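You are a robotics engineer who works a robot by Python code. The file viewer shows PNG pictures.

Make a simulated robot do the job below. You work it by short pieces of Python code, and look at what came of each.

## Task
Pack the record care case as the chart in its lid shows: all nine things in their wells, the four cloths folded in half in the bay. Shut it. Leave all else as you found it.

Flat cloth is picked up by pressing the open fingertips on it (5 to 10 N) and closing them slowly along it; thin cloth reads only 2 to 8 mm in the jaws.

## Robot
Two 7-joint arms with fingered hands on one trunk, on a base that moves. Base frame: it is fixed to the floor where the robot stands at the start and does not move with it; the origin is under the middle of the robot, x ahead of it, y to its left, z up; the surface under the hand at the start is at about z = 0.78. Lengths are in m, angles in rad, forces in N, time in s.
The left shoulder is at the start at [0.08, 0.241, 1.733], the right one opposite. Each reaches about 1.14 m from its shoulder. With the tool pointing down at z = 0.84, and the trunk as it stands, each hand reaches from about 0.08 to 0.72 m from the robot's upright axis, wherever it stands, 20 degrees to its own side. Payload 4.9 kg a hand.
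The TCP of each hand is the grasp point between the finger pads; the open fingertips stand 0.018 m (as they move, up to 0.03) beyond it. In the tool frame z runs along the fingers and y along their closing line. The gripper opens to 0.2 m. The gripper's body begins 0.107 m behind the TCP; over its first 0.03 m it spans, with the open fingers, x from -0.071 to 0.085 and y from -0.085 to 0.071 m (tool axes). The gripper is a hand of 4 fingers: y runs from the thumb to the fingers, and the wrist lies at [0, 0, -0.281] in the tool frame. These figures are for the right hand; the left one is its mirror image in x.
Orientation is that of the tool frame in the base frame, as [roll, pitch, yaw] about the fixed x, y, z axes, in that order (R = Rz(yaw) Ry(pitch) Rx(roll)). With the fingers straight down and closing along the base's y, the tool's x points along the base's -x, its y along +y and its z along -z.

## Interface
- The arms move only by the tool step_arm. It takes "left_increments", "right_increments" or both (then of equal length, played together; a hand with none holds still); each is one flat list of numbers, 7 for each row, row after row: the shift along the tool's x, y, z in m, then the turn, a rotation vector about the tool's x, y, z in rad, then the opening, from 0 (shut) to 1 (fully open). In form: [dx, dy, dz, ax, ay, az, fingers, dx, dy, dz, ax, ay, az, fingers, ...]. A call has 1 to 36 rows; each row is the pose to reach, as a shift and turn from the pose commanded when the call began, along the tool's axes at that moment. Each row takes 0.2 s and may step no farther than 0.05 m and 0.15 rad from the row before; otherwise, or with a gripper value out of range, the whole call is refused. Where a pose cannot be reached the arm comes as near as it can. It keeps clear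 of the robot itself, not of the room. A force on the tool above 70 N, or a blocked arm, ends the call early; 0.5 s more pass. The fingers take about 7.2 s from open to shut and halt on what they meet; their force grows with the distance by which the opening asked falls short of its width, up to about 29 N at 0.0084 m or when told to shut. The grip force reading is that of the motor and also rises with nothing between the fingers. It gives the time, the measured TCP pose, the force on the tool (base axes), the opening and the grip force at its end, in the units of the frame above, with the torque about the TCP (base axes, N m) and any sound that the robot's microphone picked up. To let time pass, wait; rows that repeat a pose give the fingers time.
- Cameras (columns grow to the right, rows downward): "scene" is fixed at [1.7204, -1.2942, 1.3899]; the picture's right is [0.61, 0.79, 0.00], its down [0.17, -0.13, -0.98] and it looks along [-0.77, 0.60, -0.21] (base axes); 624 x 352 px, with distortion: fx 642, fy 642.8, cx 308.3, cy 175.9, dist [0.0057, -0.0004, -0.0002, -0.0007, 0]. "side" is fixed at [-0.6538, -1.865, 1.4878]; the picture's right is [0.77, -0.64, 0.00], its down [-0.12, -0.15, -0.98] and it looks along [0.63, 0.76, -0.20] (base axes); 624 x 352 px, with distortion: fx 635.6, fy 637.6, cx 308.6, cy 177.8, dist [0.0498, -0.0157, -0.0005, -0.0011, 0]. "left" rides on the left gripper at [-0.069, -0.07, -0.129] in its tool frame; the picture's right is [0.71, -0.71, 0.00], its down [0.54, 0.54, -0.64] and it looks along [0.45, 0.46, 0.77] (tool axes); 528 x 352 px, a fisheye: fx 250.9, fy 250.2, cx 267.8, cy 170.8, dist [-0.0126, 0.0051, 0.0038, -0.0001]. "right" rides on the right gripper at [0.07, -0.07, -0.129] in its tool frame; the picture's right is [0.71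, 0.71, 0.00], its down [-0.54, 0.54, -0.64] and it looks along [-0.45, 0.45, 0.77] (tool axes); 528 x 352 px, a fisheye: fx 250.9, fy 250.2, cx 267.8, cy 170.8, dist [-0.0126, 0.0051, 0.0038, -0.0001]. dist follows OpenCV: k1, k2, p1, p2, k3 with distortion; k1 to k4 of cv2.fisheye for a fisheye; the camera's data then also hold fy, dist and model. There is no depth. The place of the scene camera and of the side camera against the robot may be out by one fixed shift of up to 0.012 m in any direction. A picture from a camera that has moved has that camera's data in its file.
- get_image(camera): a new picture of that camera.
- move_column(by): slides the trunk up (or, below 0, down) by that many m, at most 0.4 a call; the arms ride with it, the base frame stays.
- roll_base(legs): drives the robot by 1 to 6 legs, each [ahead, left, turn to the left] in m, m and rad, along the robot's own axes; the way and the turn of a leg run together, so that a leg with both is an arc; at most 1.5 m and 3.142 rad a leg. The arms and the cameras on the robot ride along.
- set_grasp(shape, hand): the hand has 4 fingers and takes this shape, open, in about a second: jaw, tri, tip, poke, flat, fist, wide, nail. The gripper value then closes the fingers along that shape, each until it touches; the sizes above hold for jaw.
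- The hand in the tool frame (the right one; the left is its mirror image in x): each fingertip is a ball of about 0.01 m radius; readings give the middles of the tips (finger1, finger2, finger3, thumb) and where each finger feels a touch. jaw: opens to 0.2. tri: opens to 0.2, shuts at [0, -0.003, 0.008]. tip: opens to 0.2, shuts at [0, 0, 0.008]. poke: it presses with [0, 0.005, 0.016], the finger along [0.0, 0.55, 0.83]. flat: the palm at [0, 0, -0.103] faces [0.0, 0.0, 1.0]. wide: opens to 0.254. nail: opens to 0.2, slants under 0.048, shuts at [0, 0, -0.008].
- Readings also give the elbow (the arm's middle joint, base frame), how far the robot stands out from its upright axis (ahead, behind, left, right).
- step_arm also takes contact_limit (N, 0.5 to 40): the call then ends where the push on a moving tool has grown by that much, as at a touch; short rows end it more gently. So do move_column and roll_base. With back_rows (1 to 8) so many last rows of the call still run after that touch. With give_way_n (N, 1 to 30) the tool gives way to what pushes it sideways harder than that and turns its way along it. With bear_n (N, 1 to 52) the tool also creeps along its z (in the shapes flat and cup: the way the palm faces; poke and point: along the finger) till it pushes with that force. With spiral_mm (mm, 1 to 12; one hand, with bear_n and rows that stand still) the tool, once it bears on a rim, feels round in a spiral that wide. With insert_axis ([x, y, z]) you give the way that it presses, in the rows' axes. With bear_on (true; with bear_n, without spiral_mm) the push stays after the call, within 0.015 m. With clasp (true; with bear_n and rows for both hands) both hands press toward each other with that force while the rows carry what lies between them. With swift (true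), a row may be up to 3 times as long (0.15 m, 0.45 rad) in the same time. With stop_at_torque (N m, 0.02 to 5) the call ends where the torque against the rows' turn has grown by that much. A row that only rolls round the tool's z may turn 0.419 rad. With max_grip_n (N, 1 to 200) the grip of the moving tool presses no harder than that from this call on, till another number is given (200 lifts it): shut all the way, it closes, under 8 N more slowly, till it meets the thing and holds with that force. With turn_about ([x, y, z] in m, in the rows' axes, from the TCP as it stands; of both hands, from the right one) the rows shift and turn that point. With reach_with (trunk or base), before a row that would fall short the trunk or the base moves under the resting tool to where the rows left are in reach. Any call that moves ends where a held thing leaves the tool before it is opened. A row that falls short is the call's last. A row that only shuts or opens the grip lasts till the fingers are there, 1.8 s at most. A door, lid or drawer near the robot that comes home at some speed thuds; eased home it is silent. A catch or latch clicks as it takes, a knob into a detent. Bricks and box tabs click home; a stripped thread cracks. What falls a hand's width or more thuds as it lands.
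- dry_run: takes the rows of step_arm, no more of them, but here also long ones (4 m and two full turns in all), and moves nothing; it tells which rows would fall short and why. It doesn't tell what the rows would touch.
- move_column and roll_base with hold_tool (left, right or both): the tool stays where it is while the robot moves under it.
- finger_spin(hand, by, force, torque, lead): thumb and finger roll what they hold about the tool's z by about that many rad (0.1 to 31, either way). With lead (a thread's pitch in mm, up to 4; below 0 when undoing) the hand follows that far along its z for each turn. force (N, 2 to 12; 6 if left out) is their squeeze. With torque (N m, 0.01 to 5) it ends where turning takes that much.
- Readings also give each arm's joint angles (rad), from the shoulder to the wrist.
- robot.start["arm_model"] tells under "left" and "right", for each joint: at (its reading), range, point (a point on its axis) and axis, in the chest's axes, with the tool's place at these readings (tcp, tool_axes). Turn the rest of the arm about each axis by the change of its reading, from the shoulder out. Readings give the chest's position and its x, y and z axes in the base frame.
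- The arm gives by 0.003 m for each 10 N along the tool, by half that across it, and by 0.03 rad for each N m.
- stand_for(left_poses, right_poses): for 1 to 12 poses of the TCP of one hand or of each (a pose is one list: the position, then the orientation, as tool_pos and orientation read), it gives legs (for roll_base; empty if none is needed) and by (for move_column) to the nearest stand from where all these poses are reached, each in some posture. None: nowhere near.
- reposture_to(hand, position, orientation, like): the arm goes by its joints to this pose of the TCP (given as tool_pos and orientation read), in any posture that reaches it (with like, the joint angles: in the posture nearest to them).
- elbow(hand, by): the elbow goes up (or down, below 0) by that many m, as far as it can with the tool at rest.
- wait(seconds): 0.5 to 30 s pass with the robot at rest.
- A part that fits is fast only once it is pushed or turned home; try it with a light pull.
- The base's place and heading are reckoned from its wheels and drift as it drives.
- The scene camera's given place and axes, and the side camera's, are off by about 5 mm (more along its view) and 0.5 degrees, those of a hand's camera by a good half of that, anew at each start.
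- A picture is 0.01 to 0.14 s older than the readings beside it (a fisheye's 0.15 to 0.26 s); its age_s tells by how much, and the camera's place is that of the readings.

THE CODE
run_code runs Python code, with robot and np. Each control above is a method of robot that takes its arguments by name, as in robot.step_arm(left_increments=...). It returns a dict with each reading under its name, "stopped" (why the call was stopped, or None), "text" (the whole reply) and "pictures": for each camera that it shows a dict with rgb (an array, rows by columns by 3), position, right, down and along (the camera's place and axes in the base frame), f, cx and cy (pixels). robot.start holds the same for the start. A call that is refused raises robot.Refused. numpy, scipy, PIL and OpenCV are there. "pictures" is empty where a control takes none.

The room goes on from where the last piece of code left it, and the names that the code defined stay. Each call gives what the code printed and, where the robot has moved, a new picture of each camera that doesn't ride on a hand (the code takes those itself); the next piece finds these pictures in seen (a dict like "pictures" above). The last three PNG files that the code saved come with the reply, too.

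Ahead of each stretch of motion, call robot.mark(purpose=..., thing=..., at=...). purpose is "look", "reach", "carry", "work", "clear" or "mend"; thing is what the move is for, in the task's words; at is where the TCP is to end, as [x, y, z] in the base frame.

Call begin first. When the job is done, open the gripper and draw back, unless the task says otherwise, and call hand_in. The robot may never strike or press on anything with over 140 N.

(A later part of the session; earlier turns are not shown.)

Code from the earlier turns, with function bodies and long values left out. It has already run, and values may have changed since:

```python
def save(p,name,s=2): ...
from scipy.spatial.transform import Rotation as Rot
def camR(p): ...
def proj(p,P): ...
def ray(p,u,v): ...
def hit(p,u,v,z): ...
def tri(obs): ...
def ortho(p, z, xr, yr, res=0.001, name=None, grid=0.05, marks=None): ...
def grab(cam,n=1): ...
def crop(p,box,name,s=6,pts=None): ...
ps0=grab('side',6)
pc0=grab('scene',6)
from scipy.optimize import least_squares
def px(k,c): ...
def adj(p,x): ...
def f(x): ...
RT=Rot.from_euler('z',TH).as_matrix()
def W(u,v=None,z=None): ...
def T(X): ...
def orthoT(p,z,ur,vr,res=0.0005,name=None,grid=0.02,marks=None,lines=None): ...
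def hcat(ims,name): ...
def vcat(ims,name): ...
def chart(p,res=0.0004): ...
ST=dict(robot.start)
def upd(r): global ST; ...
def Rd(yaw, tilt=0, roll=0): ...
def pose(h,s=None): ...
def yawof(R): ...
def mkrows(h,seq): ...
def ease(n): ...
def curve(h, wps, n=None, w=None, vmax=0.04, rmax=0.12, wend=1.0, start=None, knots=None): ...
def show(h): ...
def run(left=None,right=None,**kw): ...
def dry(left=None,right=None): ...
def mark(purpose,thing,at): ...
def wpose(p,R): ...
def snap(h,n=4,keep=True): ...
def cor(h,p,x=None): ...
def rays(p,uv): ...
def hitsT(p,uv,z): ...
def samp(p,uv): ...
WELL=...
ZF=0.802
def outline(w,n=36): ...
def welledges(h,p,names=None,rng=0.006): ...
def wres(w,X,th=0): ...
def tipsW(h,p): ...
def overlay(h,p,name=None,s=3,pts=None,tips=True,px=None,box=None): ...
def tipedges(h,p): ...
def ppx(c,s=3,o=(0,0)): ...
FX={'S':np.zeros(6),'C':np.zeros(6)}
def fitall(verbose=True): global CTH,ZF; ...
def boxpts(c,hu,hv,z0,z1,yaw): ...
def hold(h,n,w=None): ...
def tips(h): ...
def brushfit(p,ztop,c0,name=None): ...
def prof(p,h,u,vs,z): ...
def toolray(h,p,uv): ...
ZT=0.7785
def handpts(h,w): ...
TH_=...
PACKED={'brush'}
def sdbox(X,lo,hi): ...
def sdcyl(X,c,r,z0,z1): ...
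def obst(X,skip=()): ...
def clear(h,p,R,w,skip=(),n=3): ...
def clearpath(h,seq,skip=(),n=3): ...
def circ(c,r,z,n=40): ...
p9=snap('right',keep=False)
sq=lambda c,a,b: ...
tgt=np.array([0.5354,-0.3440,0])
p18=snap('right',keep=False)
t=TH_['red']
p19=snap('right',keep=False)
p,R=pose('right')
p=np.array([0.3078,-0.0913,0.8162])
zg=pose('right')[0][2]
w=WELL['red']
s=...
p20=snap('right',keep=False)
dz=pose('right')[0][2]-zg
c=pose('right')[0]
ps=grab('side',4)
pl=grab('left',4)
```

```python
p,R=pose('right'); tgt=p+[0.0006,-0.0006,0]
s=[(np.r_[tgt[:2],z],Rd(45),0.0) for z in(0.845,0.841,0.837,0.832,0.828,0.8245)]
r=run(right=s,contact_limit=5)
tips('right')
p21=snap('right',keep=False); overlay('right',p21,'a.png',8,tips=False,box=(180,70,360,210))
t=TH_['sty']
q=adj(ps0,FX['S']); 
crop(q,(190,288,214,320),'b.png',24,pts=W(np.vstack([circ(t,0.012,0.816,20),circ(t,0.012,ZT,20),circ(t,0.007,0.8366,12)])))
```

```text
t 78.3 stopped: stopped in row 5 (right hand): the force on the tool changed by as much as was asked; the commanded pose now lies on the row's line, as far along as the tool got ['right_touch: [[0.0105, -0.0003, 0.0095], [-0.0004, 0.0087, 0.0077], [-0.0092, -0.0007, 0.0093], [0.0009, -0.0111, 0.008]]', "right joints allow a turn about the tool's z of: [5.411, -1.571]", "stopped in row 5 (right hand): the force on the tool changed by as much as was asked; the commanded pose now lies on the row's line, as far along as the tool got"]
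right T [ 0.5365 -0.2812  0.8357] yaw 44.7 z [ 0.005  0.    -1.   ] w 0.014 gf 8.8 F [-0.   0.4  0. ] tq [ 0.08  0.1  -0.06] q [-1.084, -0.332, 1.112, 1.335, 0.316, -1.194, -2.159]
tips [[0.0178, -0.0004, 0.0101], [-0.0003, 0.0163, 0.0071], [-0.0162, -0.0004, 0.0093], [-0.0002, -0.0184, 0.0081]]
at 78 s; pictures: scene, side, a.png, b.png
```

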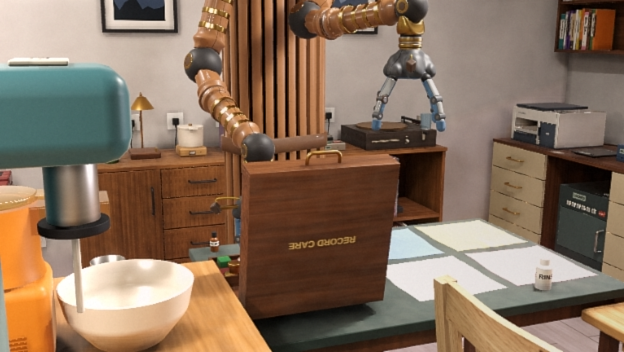

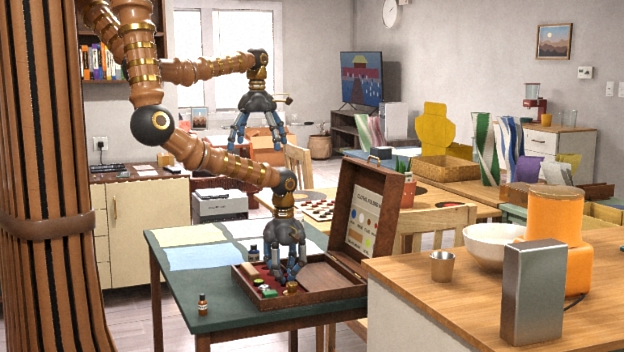

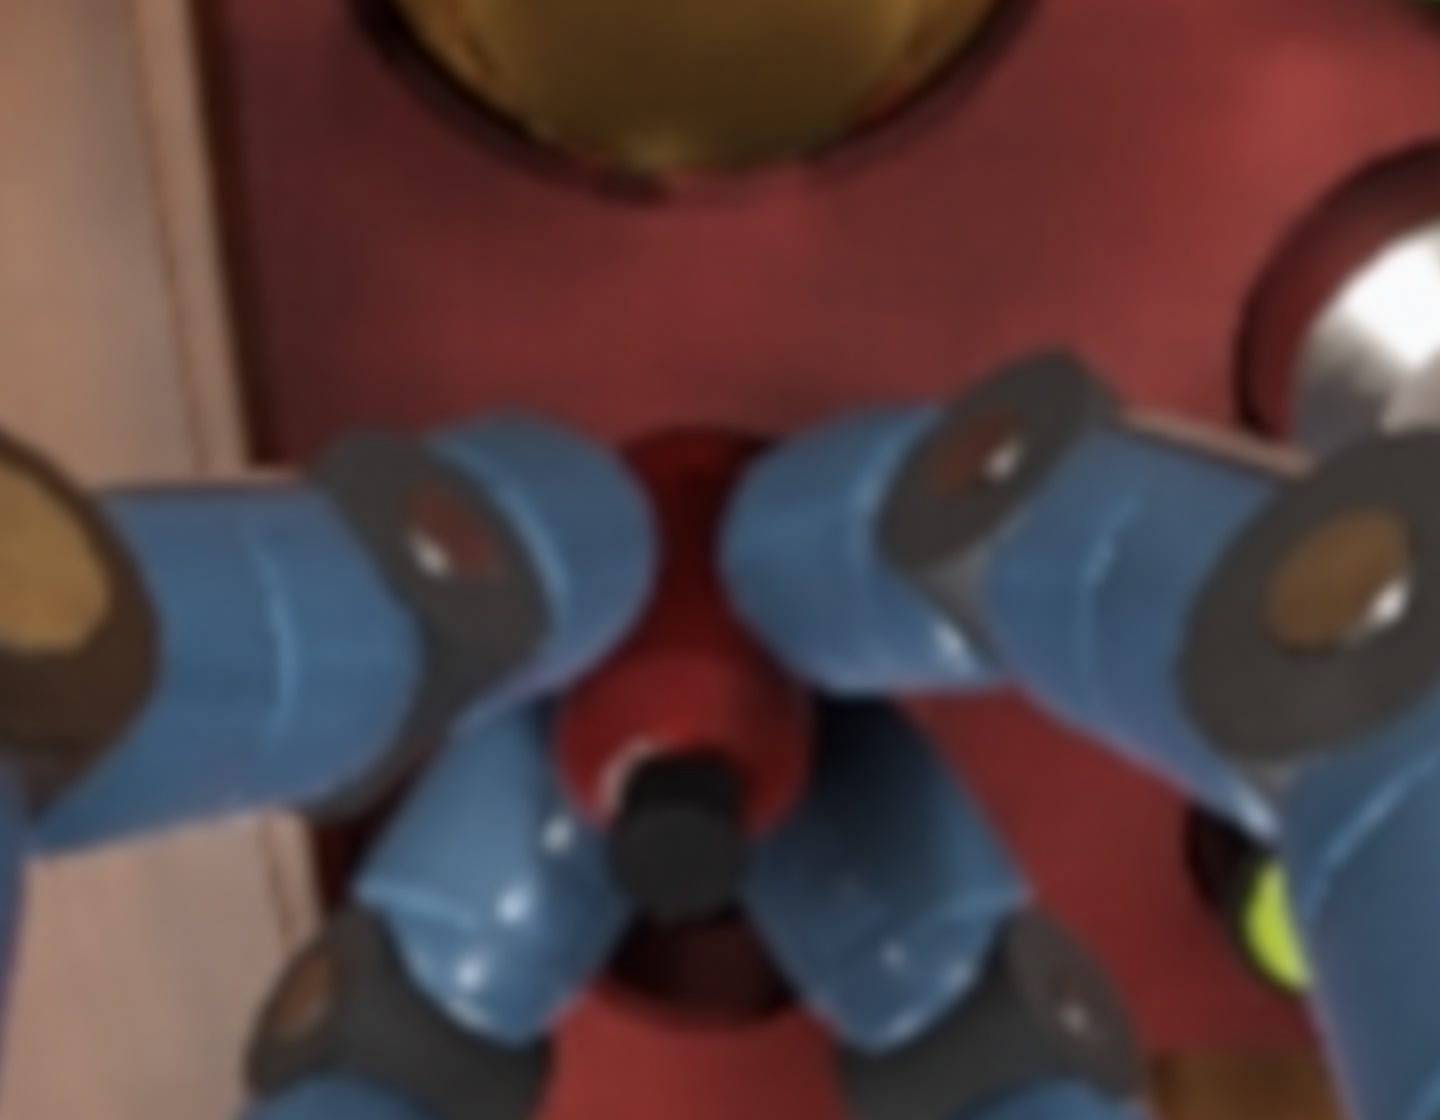

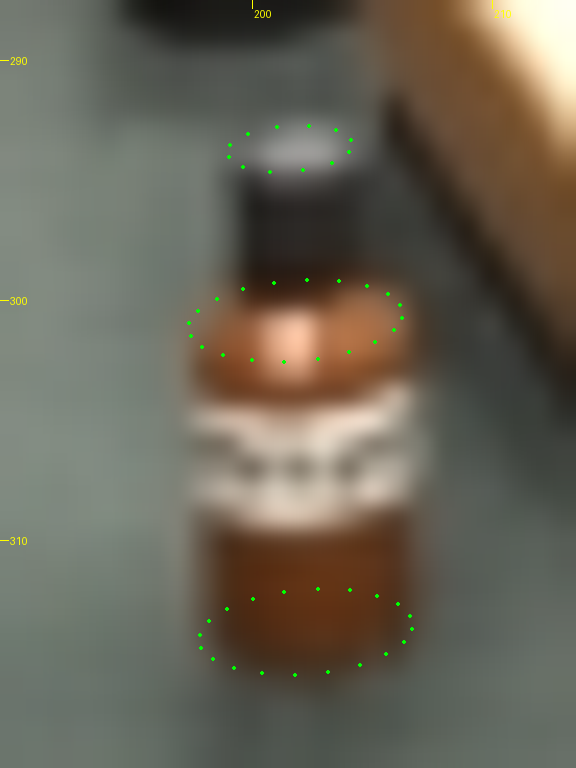

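```python
p,R=pose('right'); tgt=p+[-0.0009,0.0010,0]
s=[(np.r_[tgt[:2],z],R,0.0) for z in(0.8357,0.8345,0.832,0.829,0.8265,0.8245)]
r=run(right=s,contact_limit=6)
tips('right')
p21=snap('right',keep=False); overlay('right',p21,'a.png',8,tips=False,box=(180,70,360,210))
```

```text
t 79.8 stopped: None ['right_touch: [[0.0111, -0.0011, 0.0086], [0.0001, 0.0092, 0.0072], [-0.0092, -0.0012, 0.0092], [0.0012, -0.011, 0.0083]]', "right joints allow a turn about the tool's z of: [5.411, -1.571]"]
right T [ 0.5354 -0.28    0.8248] yaw 44.7 z [ 0.003  0.    -1.   ] w 0.014 gf 9.0 F [ 0.2 -1.3  1.3] tq [0.32 0.15 0.03] q [-1.103, -0.318, 1.134, 1.297, 0.309, -1.169, -2.169]
tips [[0.0178, -0.0004, 0.0101], [-0.0003, 0.0163, 0.0071], [-0.0162, -0.0004, 0.0093], [-0.0002, -0.0184, 0.0081]]
at 80 s; pictures: scene, side, a.png
```

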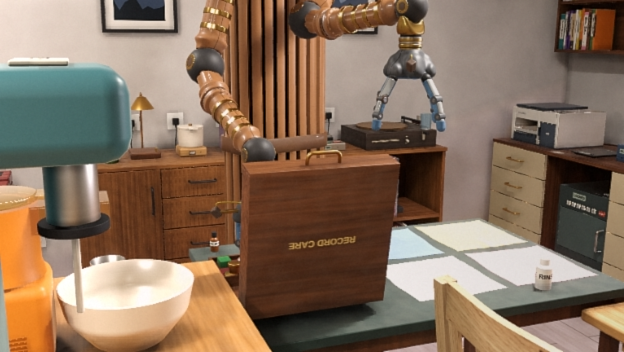

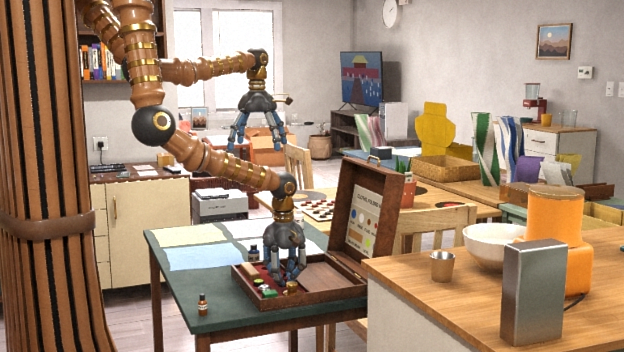

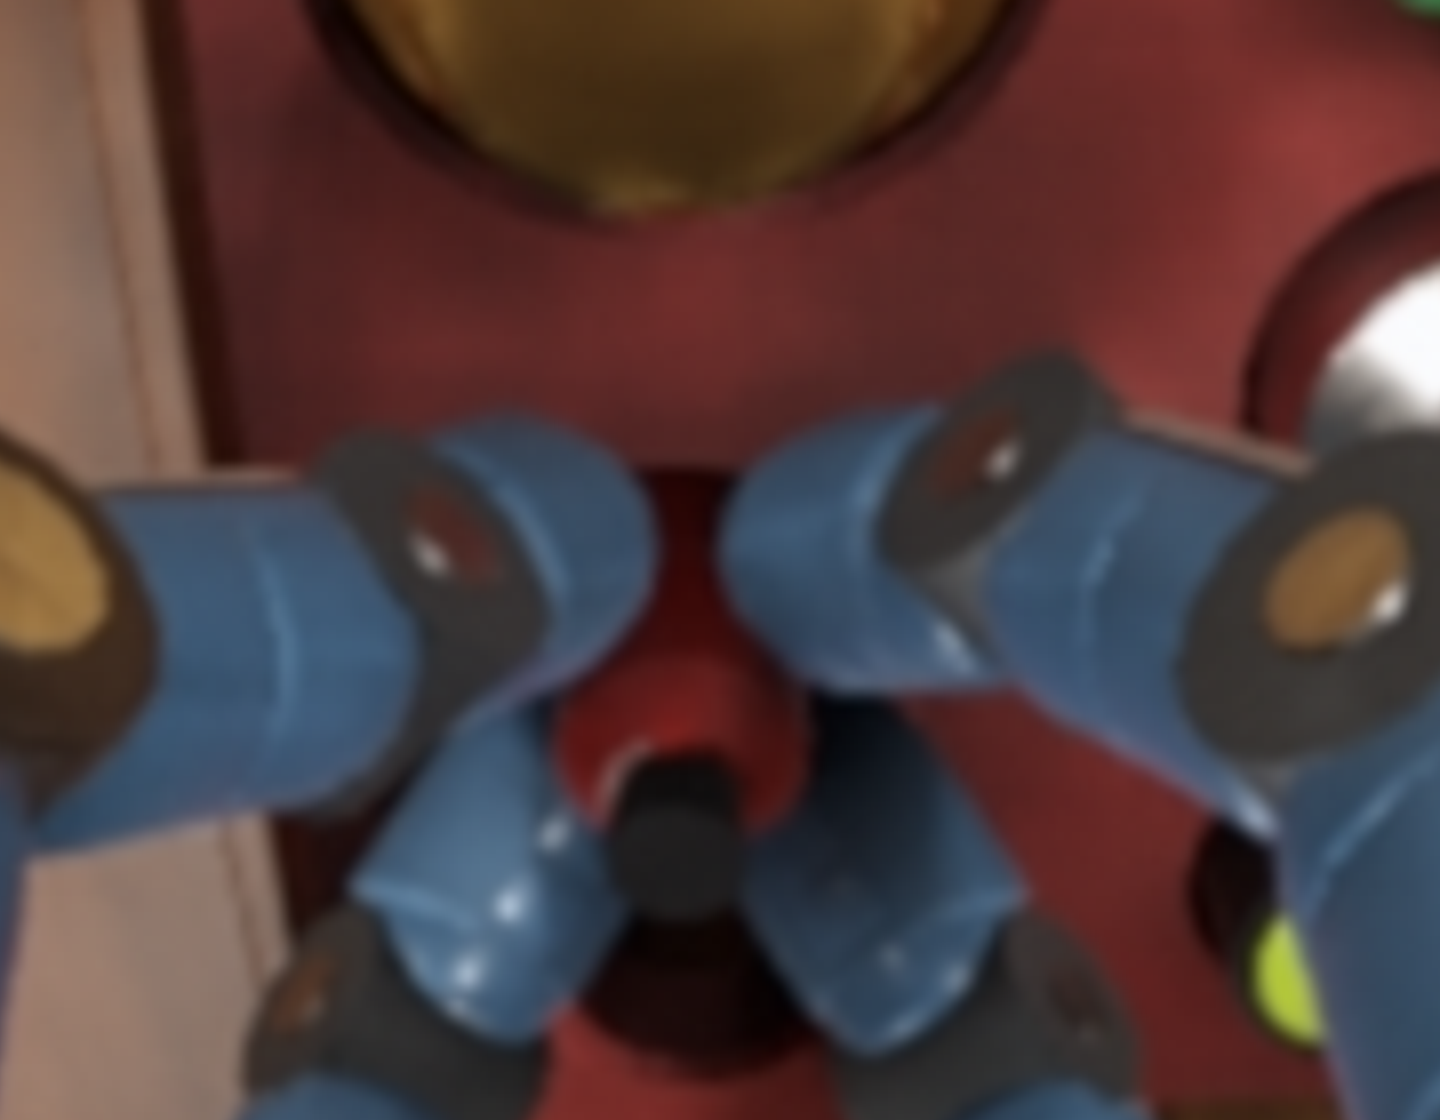

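```python
mark('clear','red stylus brush',(0.5355,-0.28,0.87))
p,R=pose('right')
r=run(right=[(p,R,0.032/0.2)]); PACKED.add('red')
t=TH_['sty']; t[:2]=(0.277,-0.343); t[2]=0.0125
mark('reach','brown fluid bottle',(t[0],t[1],0.8175))
s=curve('right',[((0.5345,-0.2802,0.862),None),((0.42,-0.308,0.898),None),((t[0]+0.006,t[1]+0.001,0.878),Rd(45)),((t[0],t[1],0.852),None),((t[0],t[1],0.8175),Rd(45))],n=16,w=0.045,vmax=0.038)
clearpath('right',s,skip=())
r=run(right=s)
p22=snap('right',keep=False); overlay('right',p22,'a.png',5,pts=np.vstack([circ(t,0.0125,0.815,20),circ(t,0.0125,ZT,20),circ(t,0.007,0.8366,12)]),box=(110,20,420,250))
ps=grab('side',4); crop(ps,(160,230,315,330),'c.png',8)
```

```text
t 81.1 stopped: None ["right joints allow a turn about the tool's z of: [5.411, -1.571]"]
right T [ 0.535  -0.28    0.8246] yaw 44.7 z [ 0.005  0.    -1.   ] w 0.0322 gf 0.0 F [ 0.7 -1.6  1.4] tq [0.37 0.23 0.02] q [-1.1, -0.318, 1.129, 1.297, 0.309, -1.168, -2.166]
clear [('red', (0.0042, 0)), ('sty', (0.0062, 14)), ('div', (0.0155, 0))]
t 84.6 stopped: None ["right joints allow a turn about the tool's z of: [1.745, -2.618]"]
right T [ 0.2771 -0.3437  0.8189] yaw 45.1 z [-0.003 -0.001 -1.   ] w 0.0441 gf 0.2 F [-0.4  0.5  0.5] tq [ 0.01 -0.16 -0.1 ] q [-0.609, -0.773, 0.412, 1.6, 0.36, -0.908, -1.967]
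at 85 s; pictures: scene, side, a.png, c.png
```

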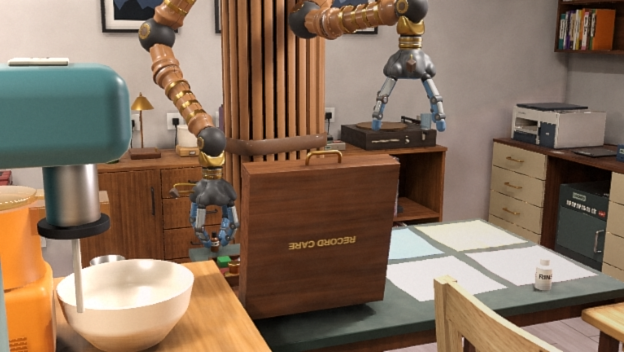

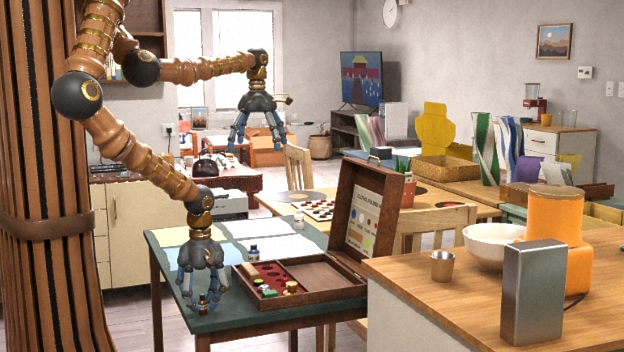

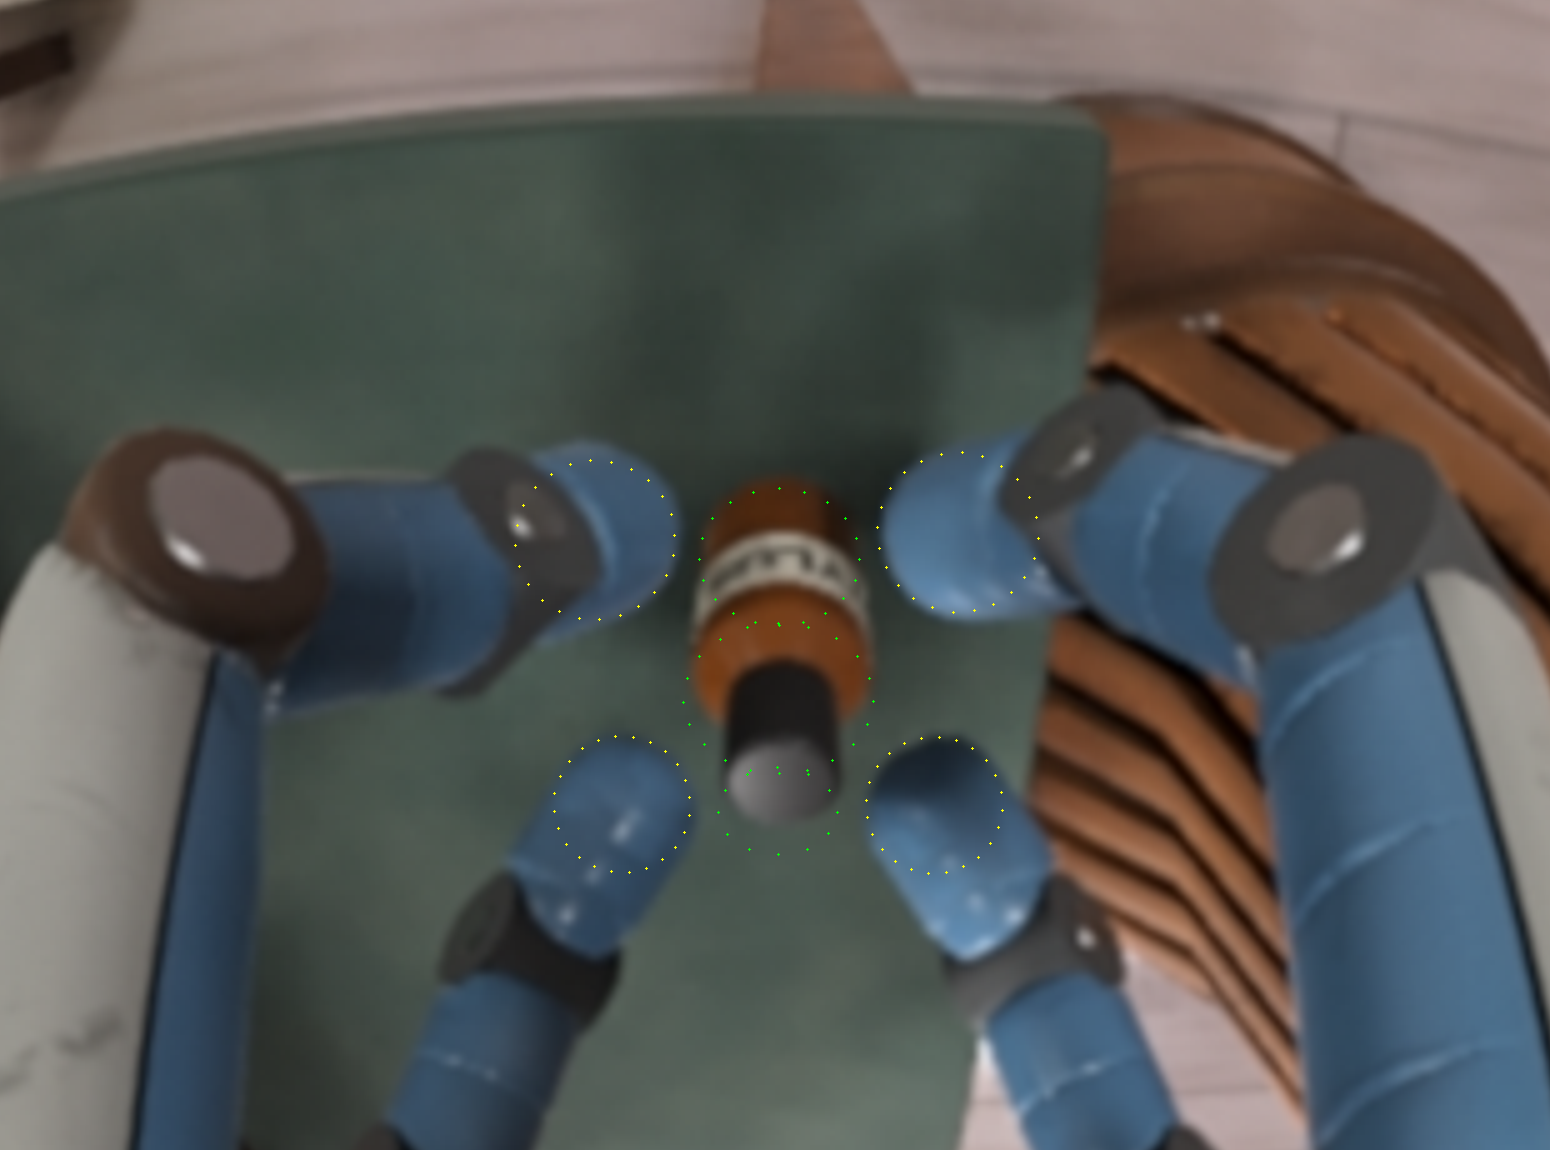

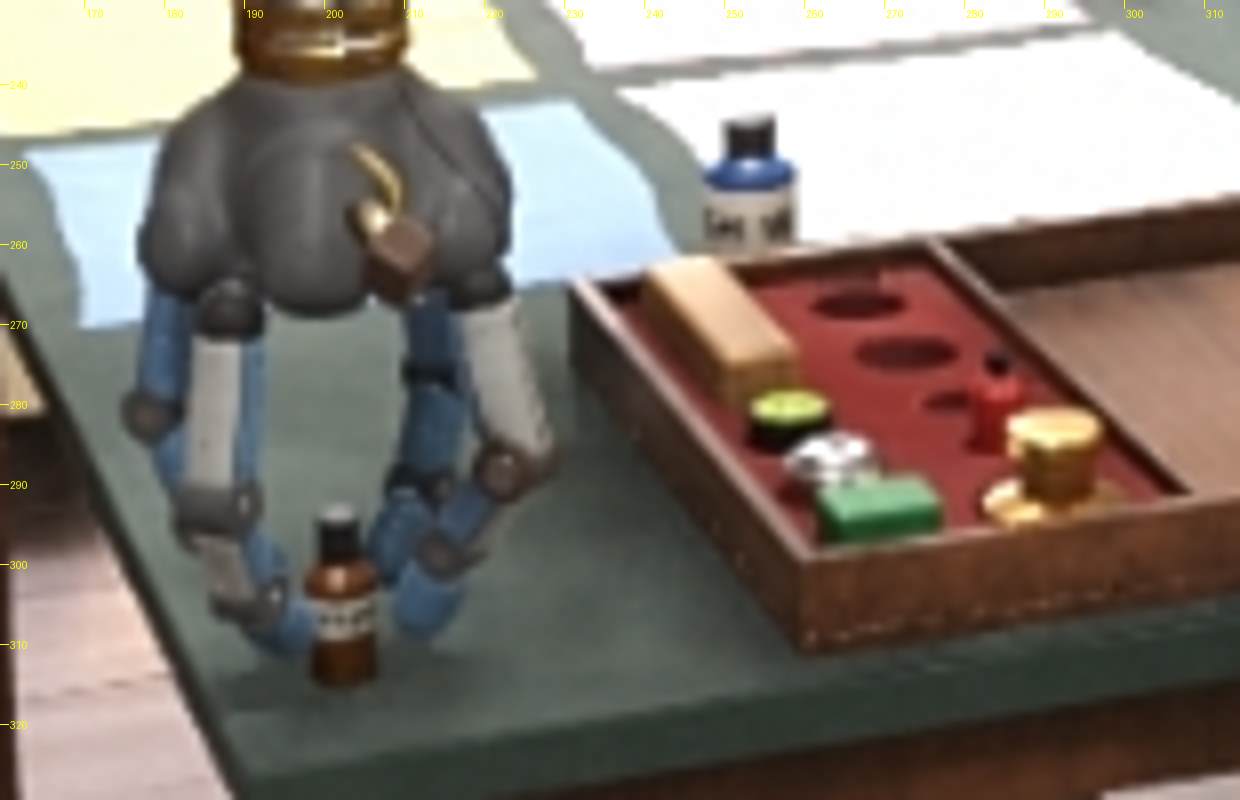

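```python
p,R=pose('right'); p=np.array([0.2767,-0.3442,0.8148])
r=run(right=[(p,R,0.041/0.2),(p,R,0.038/0.2),(p,R,0),(p,R,0)],max_grip_n=9); tips('right'); zg=pose('right')[0][2]
assert 0.014<ST['right_gripper_width']<0.028
w=WELL['sty']; mark('carry','brown fluid bottle',(w[0],w[1],0.824))
print(clear('right',(w[0],w[1],zg+0.009),Rd(45),0.036,skip=('sty',)))
s=curve('right',[((0.283,-0.341,0.86),None),((0.41,-0.275,0.905),None),((0.526,-0.231,0.886),Rd(45)),((w[0],w[1],0.848),Rd(45))],n=15,vmax=0.036)
r=run(right=s); tips('right')
p23=snap('right',keep=False)
dz=pose('right')[0][2]-zg; c=pose('right')[0]
overlay('right',p23,'a.png',8,pts=np.vstack([circ(c,0.012,0.811+dz,20),circ(c,0.012,ZT+dz,20),circ(c,0.007,0.8345+dz,12),circ(w,w[2],ZF,50)]),tips=False,box=(180,70,360,210))
```

```text
t 87.0 stopped: None ['right_touch: [[0.0108, -0.0006, 0.0076], [0.0006, 0.0117, 0.0082], [-0.0117, -0.0008, 0.0081], [0.0004, -0.0111, 0.0072]]', "right joints allow a turn about the tool's z of: [1.745, -2.618]"]
right T [ 0.2767 -0.344   0.8145] yaw 45.1 z [-0.002 -0.002 -1.   ] w 0.0189 gf 9.1 F [ 0.2  0.8 -0.1] tq [-0.03 -0.02 -0.16] q [-0.609, -0.766, 0.412, 1.587, 0.358, -0.899, -1.969]
tips [[0.0194, -0.0005, 0.0078], [0.0, 0.0192, 0.0077], [-0.019, 0.0003, 0.0087], [-0.0003, -0.0192, 0.0076]]
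[('foam', 0.0035), ('div', 0.0067), ('red', 0.0146)]
t 90.9 stopped: None ['right_touch: [[0.0113, -0.0005, 0.0083], [0.0006, 0.0115, 0.0077], [-0.0114, -0.0006, 0.0082], [0.0, -0.0119, 0.0077]]', "right joints allow a turn about the tool's z of: [5.236, -1.571]"]
right T [ 0.5364 -0.229   0.8475] yaw 45.1 z [-0.003 -0.001 -1.   ] w 0.0189 gf 9.2 F [-0.   0.7  0.8] tq [-0.08  0.1   0.  ] q [-0.979, -0.25, 1.023, 1.386, 0.22, -1.262, -2.142]
tips [[0.0194, -0.0005, 0.0078], [0.0, 0.0192, 0.0077], [-0.019, 0.0003, 0.0087], [-0.0003, -0.0192, 0.0076]]
at 91 s; pictures: scene, side, a.png
```

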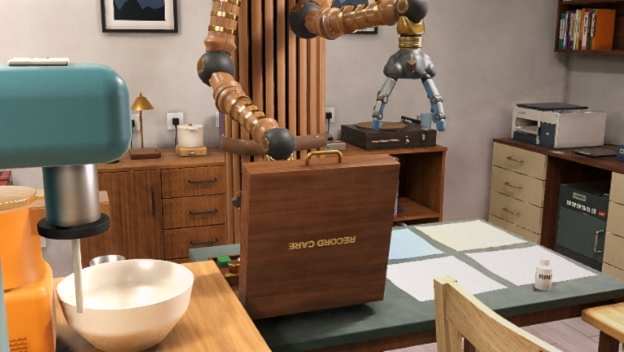

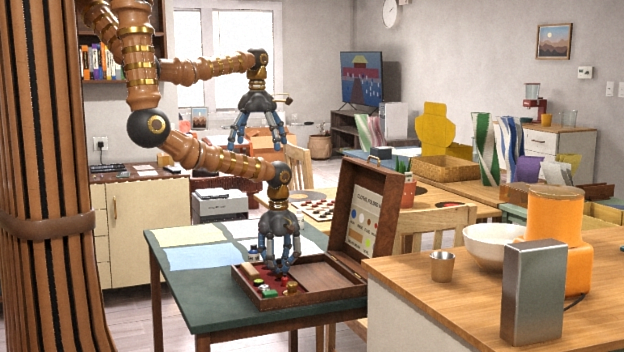

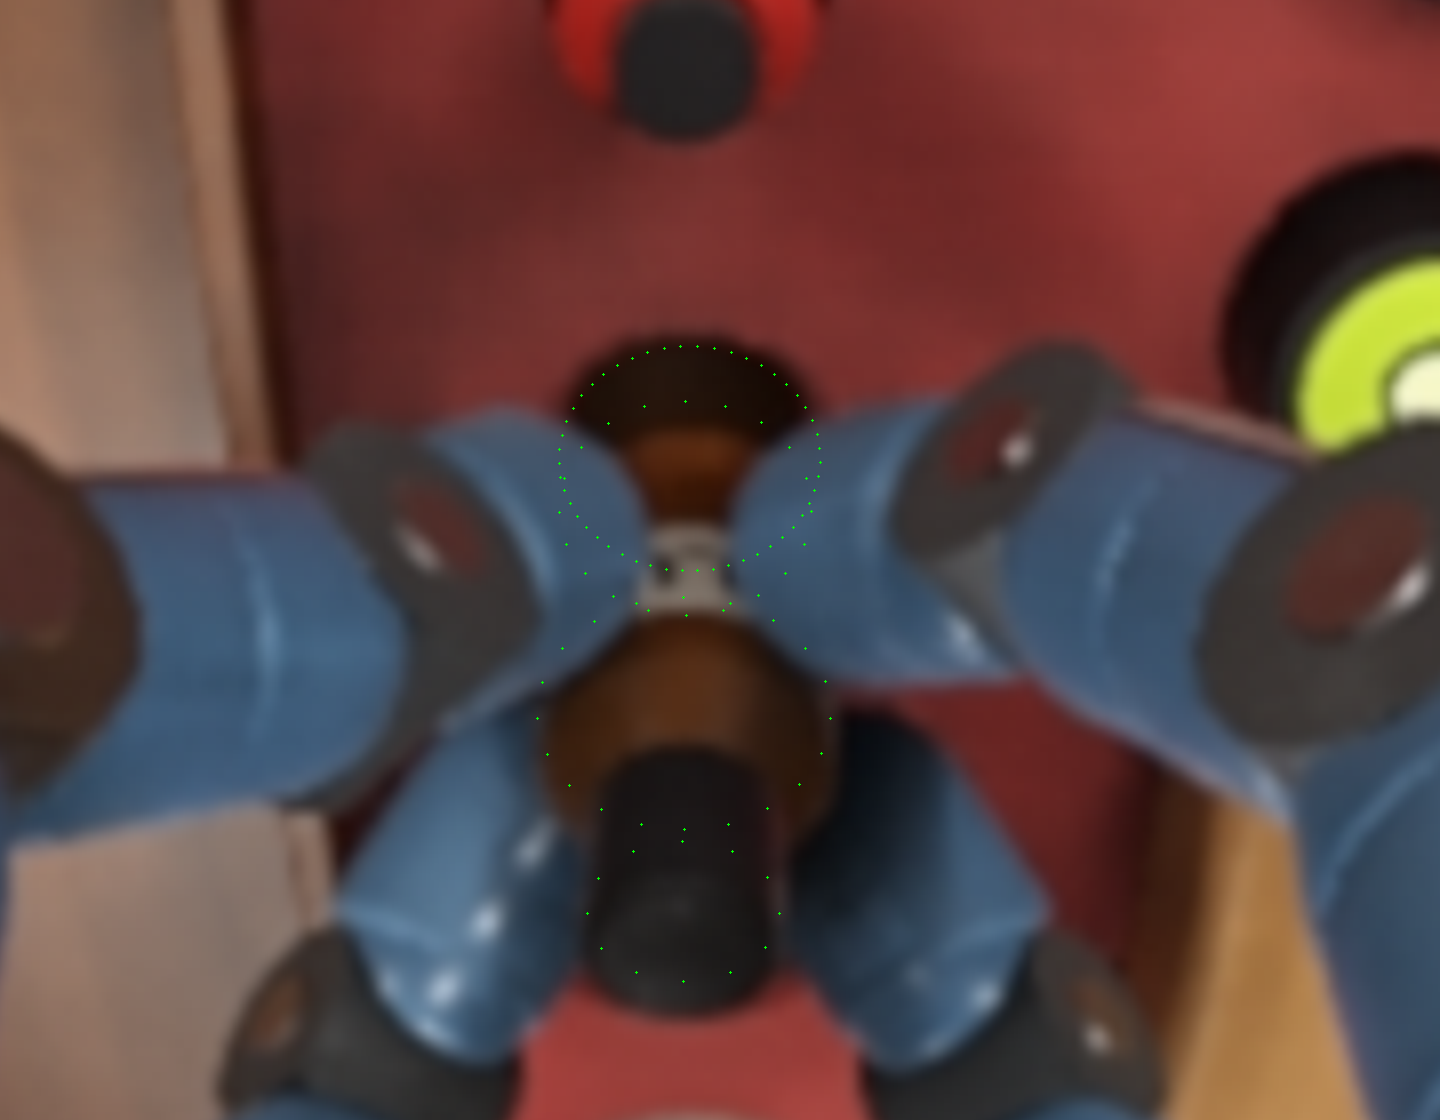

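```python
p,R=pose('right'); tgt=p+[-0.0002,0.0001,0]
s=[(np.r_[tgt[:2],z],R,0.0) for z in(0.844,0.84,0.836,0.831,0.827,0.823)]
r=run(right=s,contact_limit=6)
tips('right')
p24=snap('right',keep=False); overlay('right',p24,'a.png',8,tips=False,box=(180,70,360,210))
t=TH_['wash']
q=adj(ps0,FX['S']); t2=TH_['rinse']
hcat([crop(q,(240,238,268,270),None,24,pts=W(np.vstack([circ(t,0.018,0.835,20),circ(t,0.011,0.8554,12)]))),
 crop(adj(pc0,FX['C']),(528,252,560,296),None,18,pts=W(np.vstack([circ(t2,0.0185,0.83,20),circ(t2,0.0185,ZT,20),circ(t2,0.011,0.8506,12)])))],'b.png')
```

```text
t 92.4 stopped: None ['right_touch: [[0.0113, -0.0004, 0.0092], [0.0002, 0.0119, 0.0086], [-0.0123, -0.0001, 0.0092], [0.0003, -0.0126, 0.0079]]', "right joints allow a turn about the tool's z of: [5.236, -1.571]"]
right T [ 0.5363 -0.2291  0.8234] yaw 45.1 z [-0.003 -0.001 -1.   ] w 0.0185 gf 8.8 F [-0.9 -0.3  2.6] tq [-0.04 -0.15 -0.06] q [-0.998, -0.208, 1.075, 1.299, 0.192, -1.206, -2.182]
tips [[0.0194, -0.0005, 0.0078], [0.0, 0.0192, 0.0077], [-0.019, 0.0003, 0.0087], [-0.0003, -0.0192, 0.0076]]
at 92 s; pictures: scene, side, a.png, b.png
```

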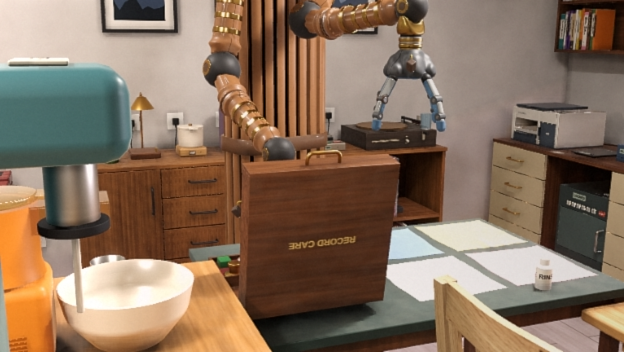

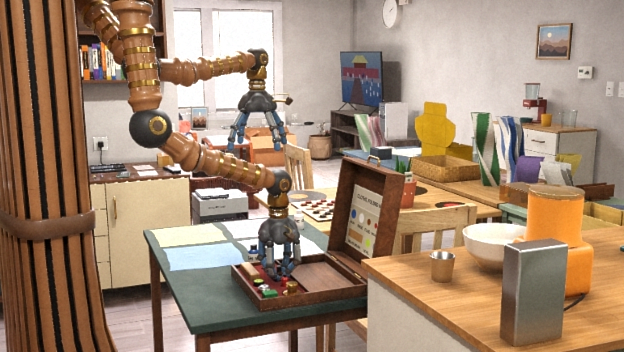

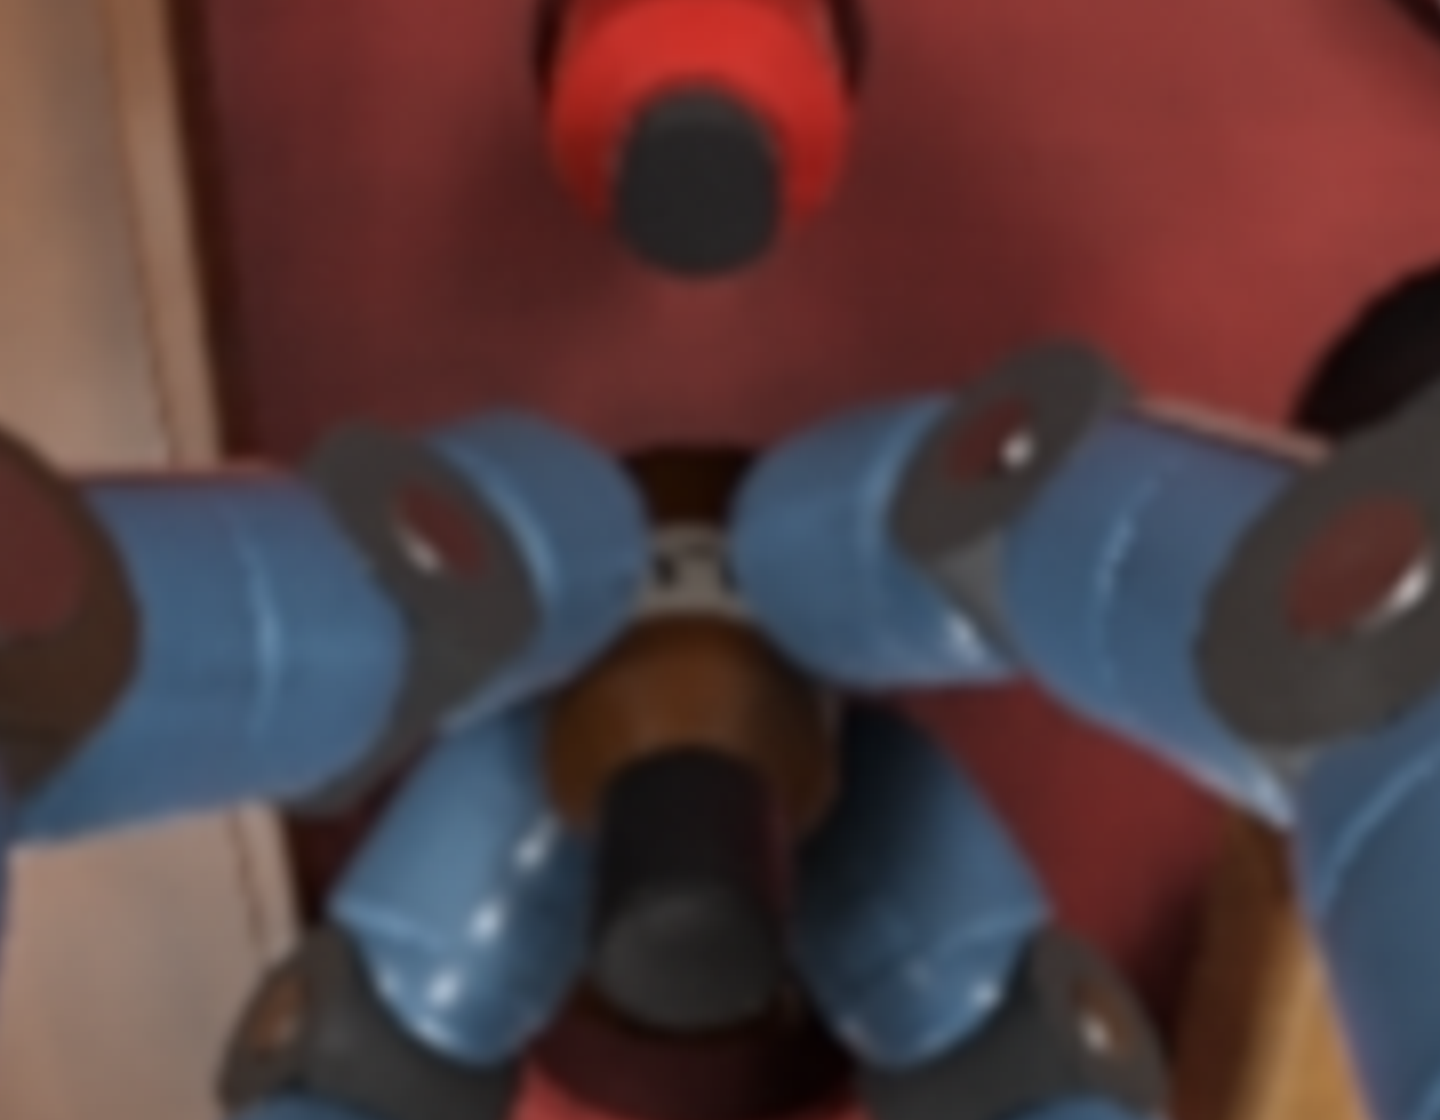

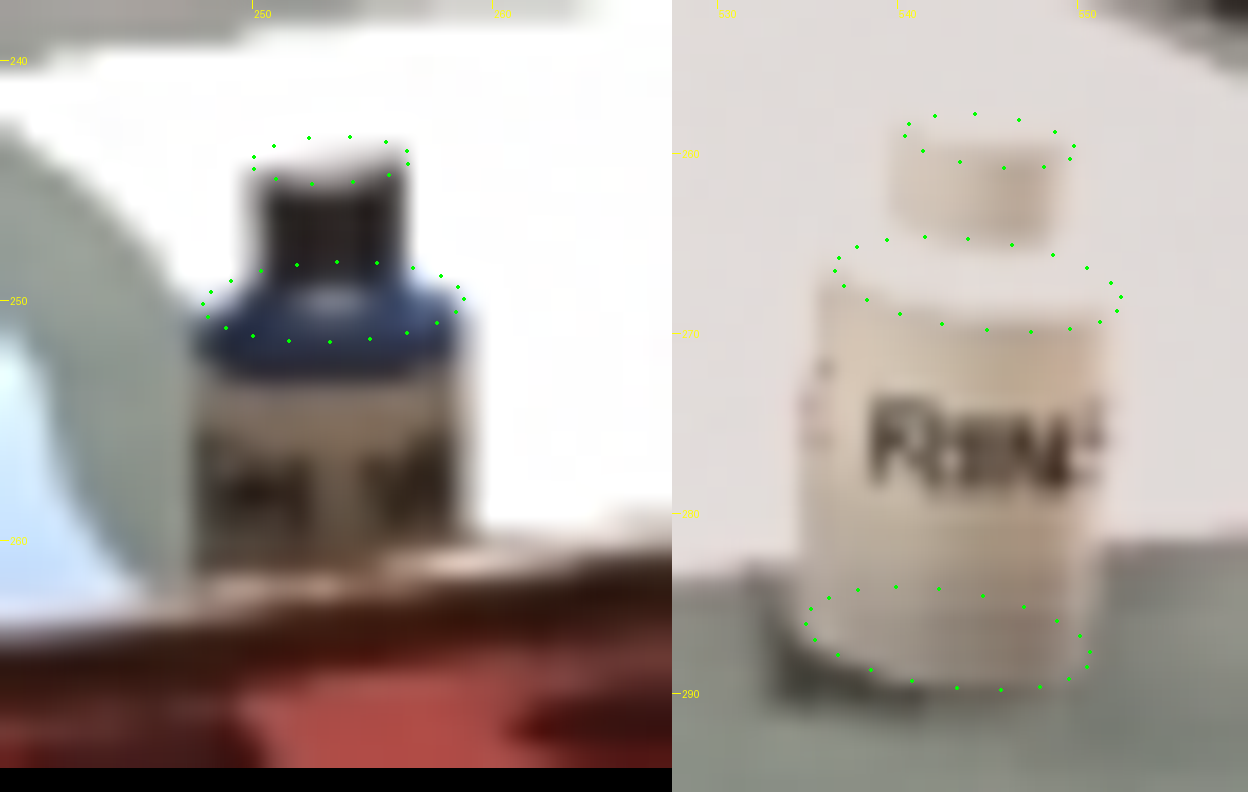

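```python
AM=robot.start['arm_model']
def fk(h,q):
    m=AM[h]; Rm=np.eye(3); t=np.zeros(3); pts=[]
    for i in range(7):
        a=np.array(m['axis'][i]); a=a/np.linalg.norm(a); c=np.array(m['point'][i]); pts.append(Rm@c+t)
        Ri=Rot.from_rotvec(a*(q[i]-m['at'][i])).as_matrix()
        t=Rm@(c-Ri@c)+t; Rm=Rm@Ri
    return Rm@np.array(m['tcp'])+t, Rm@np.array(m['tool_axes']).T, np.array(pts)
CH0=np.array(ST['chest position']); print(CH0)
p_,R_,_=fk('right',ST['right_joint angles']); print(p_+CH0,ST['right_tool_pos'],(R_.T@RT@pose('right')[1]).round(3))
for h in('left','right'):
    _,_,P=fk(h,AM[h]['at']); print(h,np.linalg.norm(P[3]-P[1]),np.linalg.norm(P[5]-P[3]),np.linalg.norm(P[5]-P[1]))
def ik(h,p,R,dz,q0,base=(0,0,0)):
    Rb=Rot.from_euler('z',base[2]).as_matrix()
    pw=Rb.T@(W(p)-[base[0],base[1],0])-CH0-[0,0,dz]; Rw=Rb.T@RT@R; rg=np.array(AM[h]['range'])
    def f(q):
        a,b,P=fk(h,q); return np.r_[(a-pw)*100,Rot.from_matrix(b.T@Rw).as_rotvec()*30,(q-q0)*0.03]
    s=least_squares(f,np.clip(q0,rg[:,0]+.06,rg[:,1]-.06),bounds=(rg[:,0]+.05,rg[:,1]-.05)); a,b,P=fk(h,s.x)
    return s.x,np.linalg.norm(a-pw),T(Rb@(P[3]+CH0+[0,0,dz])+[base[0],base[1],0]),np.linalg.norm(P[5]-P[1])
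qL=np.array(ST['left_joint angles']); qR=np.array(ST['right_joint angles'])
for dz in(-0.3,-0.4,-0.5):
    print('dz',dz)
    for nm,h,p,R in[('rinse0','left',(0.8225,0.367,0.83),Rd(-135)),('rinse15','left',(0.8225,0.367,0.83),Rd(-135,15)),('pinkL','left',(0.668,0.541,0.797),Rd(-135)),('pinkR','right',(0.668,0.351,0.797),Rd(-45)),
      ('yelL','left',(0.381,0.543,0.797),Rd(-135)),('yelR','right',(0.381,0.353,0.797),Rd(-45)),('bluL','left',(0.383,0.258,0.797),Rd(-135)),('bluR','right',(0.383,0.068,0.797),Rd(-45)),
      ('bayL','left',(0.61,-0.135,0.81),Rd(-135)),('bayLhi','left',(0.73,-0.135,0.93),Rd(-135,20)),('bayR','right',(0.61,-0.325,0.81),Rd(-45))]:
        q,e,el,d=ik(h,p,R,dz,qL*[1,1,1,1,1,1,-0.5] if h=='left' else qR*[1,1,1,1,1,1,0.3]); print('  ',nm,'err %.3f'%e,'sw %.3f'%d,q.round(2),'elbow',el.round(2))
```

```text
[ 0.0047 -0.0038  1.7333]
[ 0.44004313 -0.3834111   0.82779756] [0.4393, -0.3836, 0.8234] [[ 1.    -0.001  0.001]
 [ 0.001  1.     0.008]
 [-0.001 -0.008  1.   ]]
left 0.4490933755913129 0.4148943479971739 0.6500973619389637
right 0.44912194335169153 0.4148774638372154 0.534177601552143
dz -0.3
   rinse0 err 0.014 sw 0.864 [-0.26  1.14  1.01  0.19 -0.94 -1.21 -1.01] elbow [0.42 0.31 1.27]
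   rinse15 err 0.000 sw 0.826 [-0.56  0.99  1.22  0.79 -0.79 -1.16 -1.33] elbow [0.38 0.2  1.2 ]
   pinkL err 0.000 sw 0.807 [-0.37  0.91  1.22  0.92 -0.85 -1.41 -1.59] elbow [0.37 0.27 1.17]
   pinkR err 0.000 sw 0.837 [-0.73  0.85  0.64  0.69 -0.47 -1.45 -0.14] elbow [0.35 0.09 1.16]
   yelL err 0.000 sw 0.593 [-0.91  0.32  1.51  1.82 -0.34 -1.83 -1.78] elbow [0.15 0.21 1.01]
   yelR err 0.000 sw 0.699 [-1.42  0.43  0.78  1.45 -0.3  -1.76  0.15] elbow [0.15 0.01 1.04]
   bluL err 0.000 sw 0.521 [-1.82  0.65  2.05  2.04 -0.58 -1.68 -1.51] elbow [0.06 0.   1.07]
   bluR err 0.000 sw 0.504 [-1.19 -0.24  0.53  2.09  0.13 -1.88  0.24] elbow [ 0.17 -0.28  0.99]
   bayL err 0.000 sw 0.800 [-1.38  0.93  1.28  0.97 -0.89 -1.43 -0.64] elbow [ 0.21 -0.05  1.18]
   bayLhi err 0.000 sw 0.781 [-1.36  0.99  1.16  1.08 -0.92 -1.26 -0.67] elbow [ 0.23 -0.06  1.2 ]
   bayR err 0.000 sw 0.586 [-0.48  0.15  1.15  1.84 -0.14 -1.9  -1.19] elbow [ 0.24 -0.17  0.99]
dz -0.4
   rinse0 err 0.000 sw 0.857 [-0.38  1.21  1.15  0.44 -1.05 -1.42 -1.13] elbow [0.43 0.27 1.19]
   rinse15 err 0.000 sw 0.791 [-0.64  1.04  1.19  1.02 -0.78 -1.37 -1.39] elbow [0.39 0.17 1.12]
   pinkL err 0.000 sw 0.768 [-0.45  0.96  1.19  1.14 -0.87 -1.61 -1.66] elbow [0.38 0.24 1.09]
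   pinkR err 0.000 sw 0.800 [-0.8   0.85  0.65  0.97 -0.47 -1.69 -0.2 ] elbow [0.33 0.11 1.06]
   yelL err 0.000 sw 0.540 [-0.82  0.55  1.5   1.99 -0.6  -1.96 -2.02] elbow [0.23 0.18 0.95]
   yelR err 0.000 sw 0.654 [-1.45  0.51  0.82  1.62 -0.39 -1.96  0.08] elbow [0.13 0.04 0.96]
   bluL err 0.000 sw 0.459 [-1.79  0.58  1.86  2.22 -0.61 -1.96 -1.48] elbow [0.06 0.02 0.95]
   bluR err 0.013 sw 0.429 [-1.82 -0.44  1.03  2.3   0.42 -1.96  0.56] elbow [ 0.27 -0.33  0.92]
   bayL err 0.000 sw 0.762 [-1.45  0.99  1.24  1.17 -0.92 -1.61 -0.71] elbow [ 0.2  -0.07  1.1 ]
   bayLhi err 0.000 sw 0.756 [-1.39  1.07  1.11  1.2  -0.95 -1.42 -0.73] elbow [ 0.23 -0.08  1.14]
   bayR err 0.000 sw 0.534 [-0.58  0.6   1.52  2.   -0.65 -1.96 -1.68] elbow [ 0.34 -0.03  0.97]
dz -0.5
   rinse0 err 0.000 sw 0.837 [-0.48  1.27  1.13  0.69 -1.04 -1.6  -1.23] elbow [0.43 0.22 1.12]
   rinse15 err 0.000 sw 0.767 [-0.67  1.12  1.14  1.15 -0.83 -1.53 -1.42] elbow [0.4  0.15 1.06]
   pinkL err 0.000 sw 0.741 [-0.47  1.04  1.15  1.27 -0.94 -1.76 -1.72] elbow [0.4  0.23 1.02]
   pinkR err 0.000 sw 0.773 [-0.82  0.91  0.62  1.12 -0.5  -1.88 -0.24] elbow [0.33 0.12 0.99]
   yelL err 0.000 sw 0.500 [-0.74  0.86  1.5   2.1  -0.96 -1.96 -2.31] elbow [0.33 0.15 0.94]
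   yelR err 0.000 sw 0.621 [-1.65  0.84  1.2   1.73 -0.85 -1.96 -0.26] elbow [0.06 0.13 0.95]
   bluL err 0.000 sw 0.411 [-1.57  0.88  1.7   2.34 -0.97 -1.96 -1.8 ] elbow [ 0.15 -0.06  0.94]
   bluR err 0.043 sw 0.351 [-1.82 -0.55  1.12  2.5   0.6  -1.96  0.65] elbow [ 0.3  -0.37  0.85]
   bayL err 0.000 sw 0.737 [-1.46  1.07  1.18  1.29 -0.98 -1.76 -0.77] elbow [ 0.2  -0.09  1.03]
   bayLhi err 0.000 sw 0.744 [-1.38  1.17  1.04  1.26 -1.01 -1.55 -0.77] elbow [ 0.24 -0.1   1.08]
   bayR err 0.000 sw 0.496 [-0.49  0.89  1.5   2.11 -0.99 -1.96 -1.95] elbow [0.42 0.02 0.96]
at 92 s; pictures: none, as the robot has not moved
```

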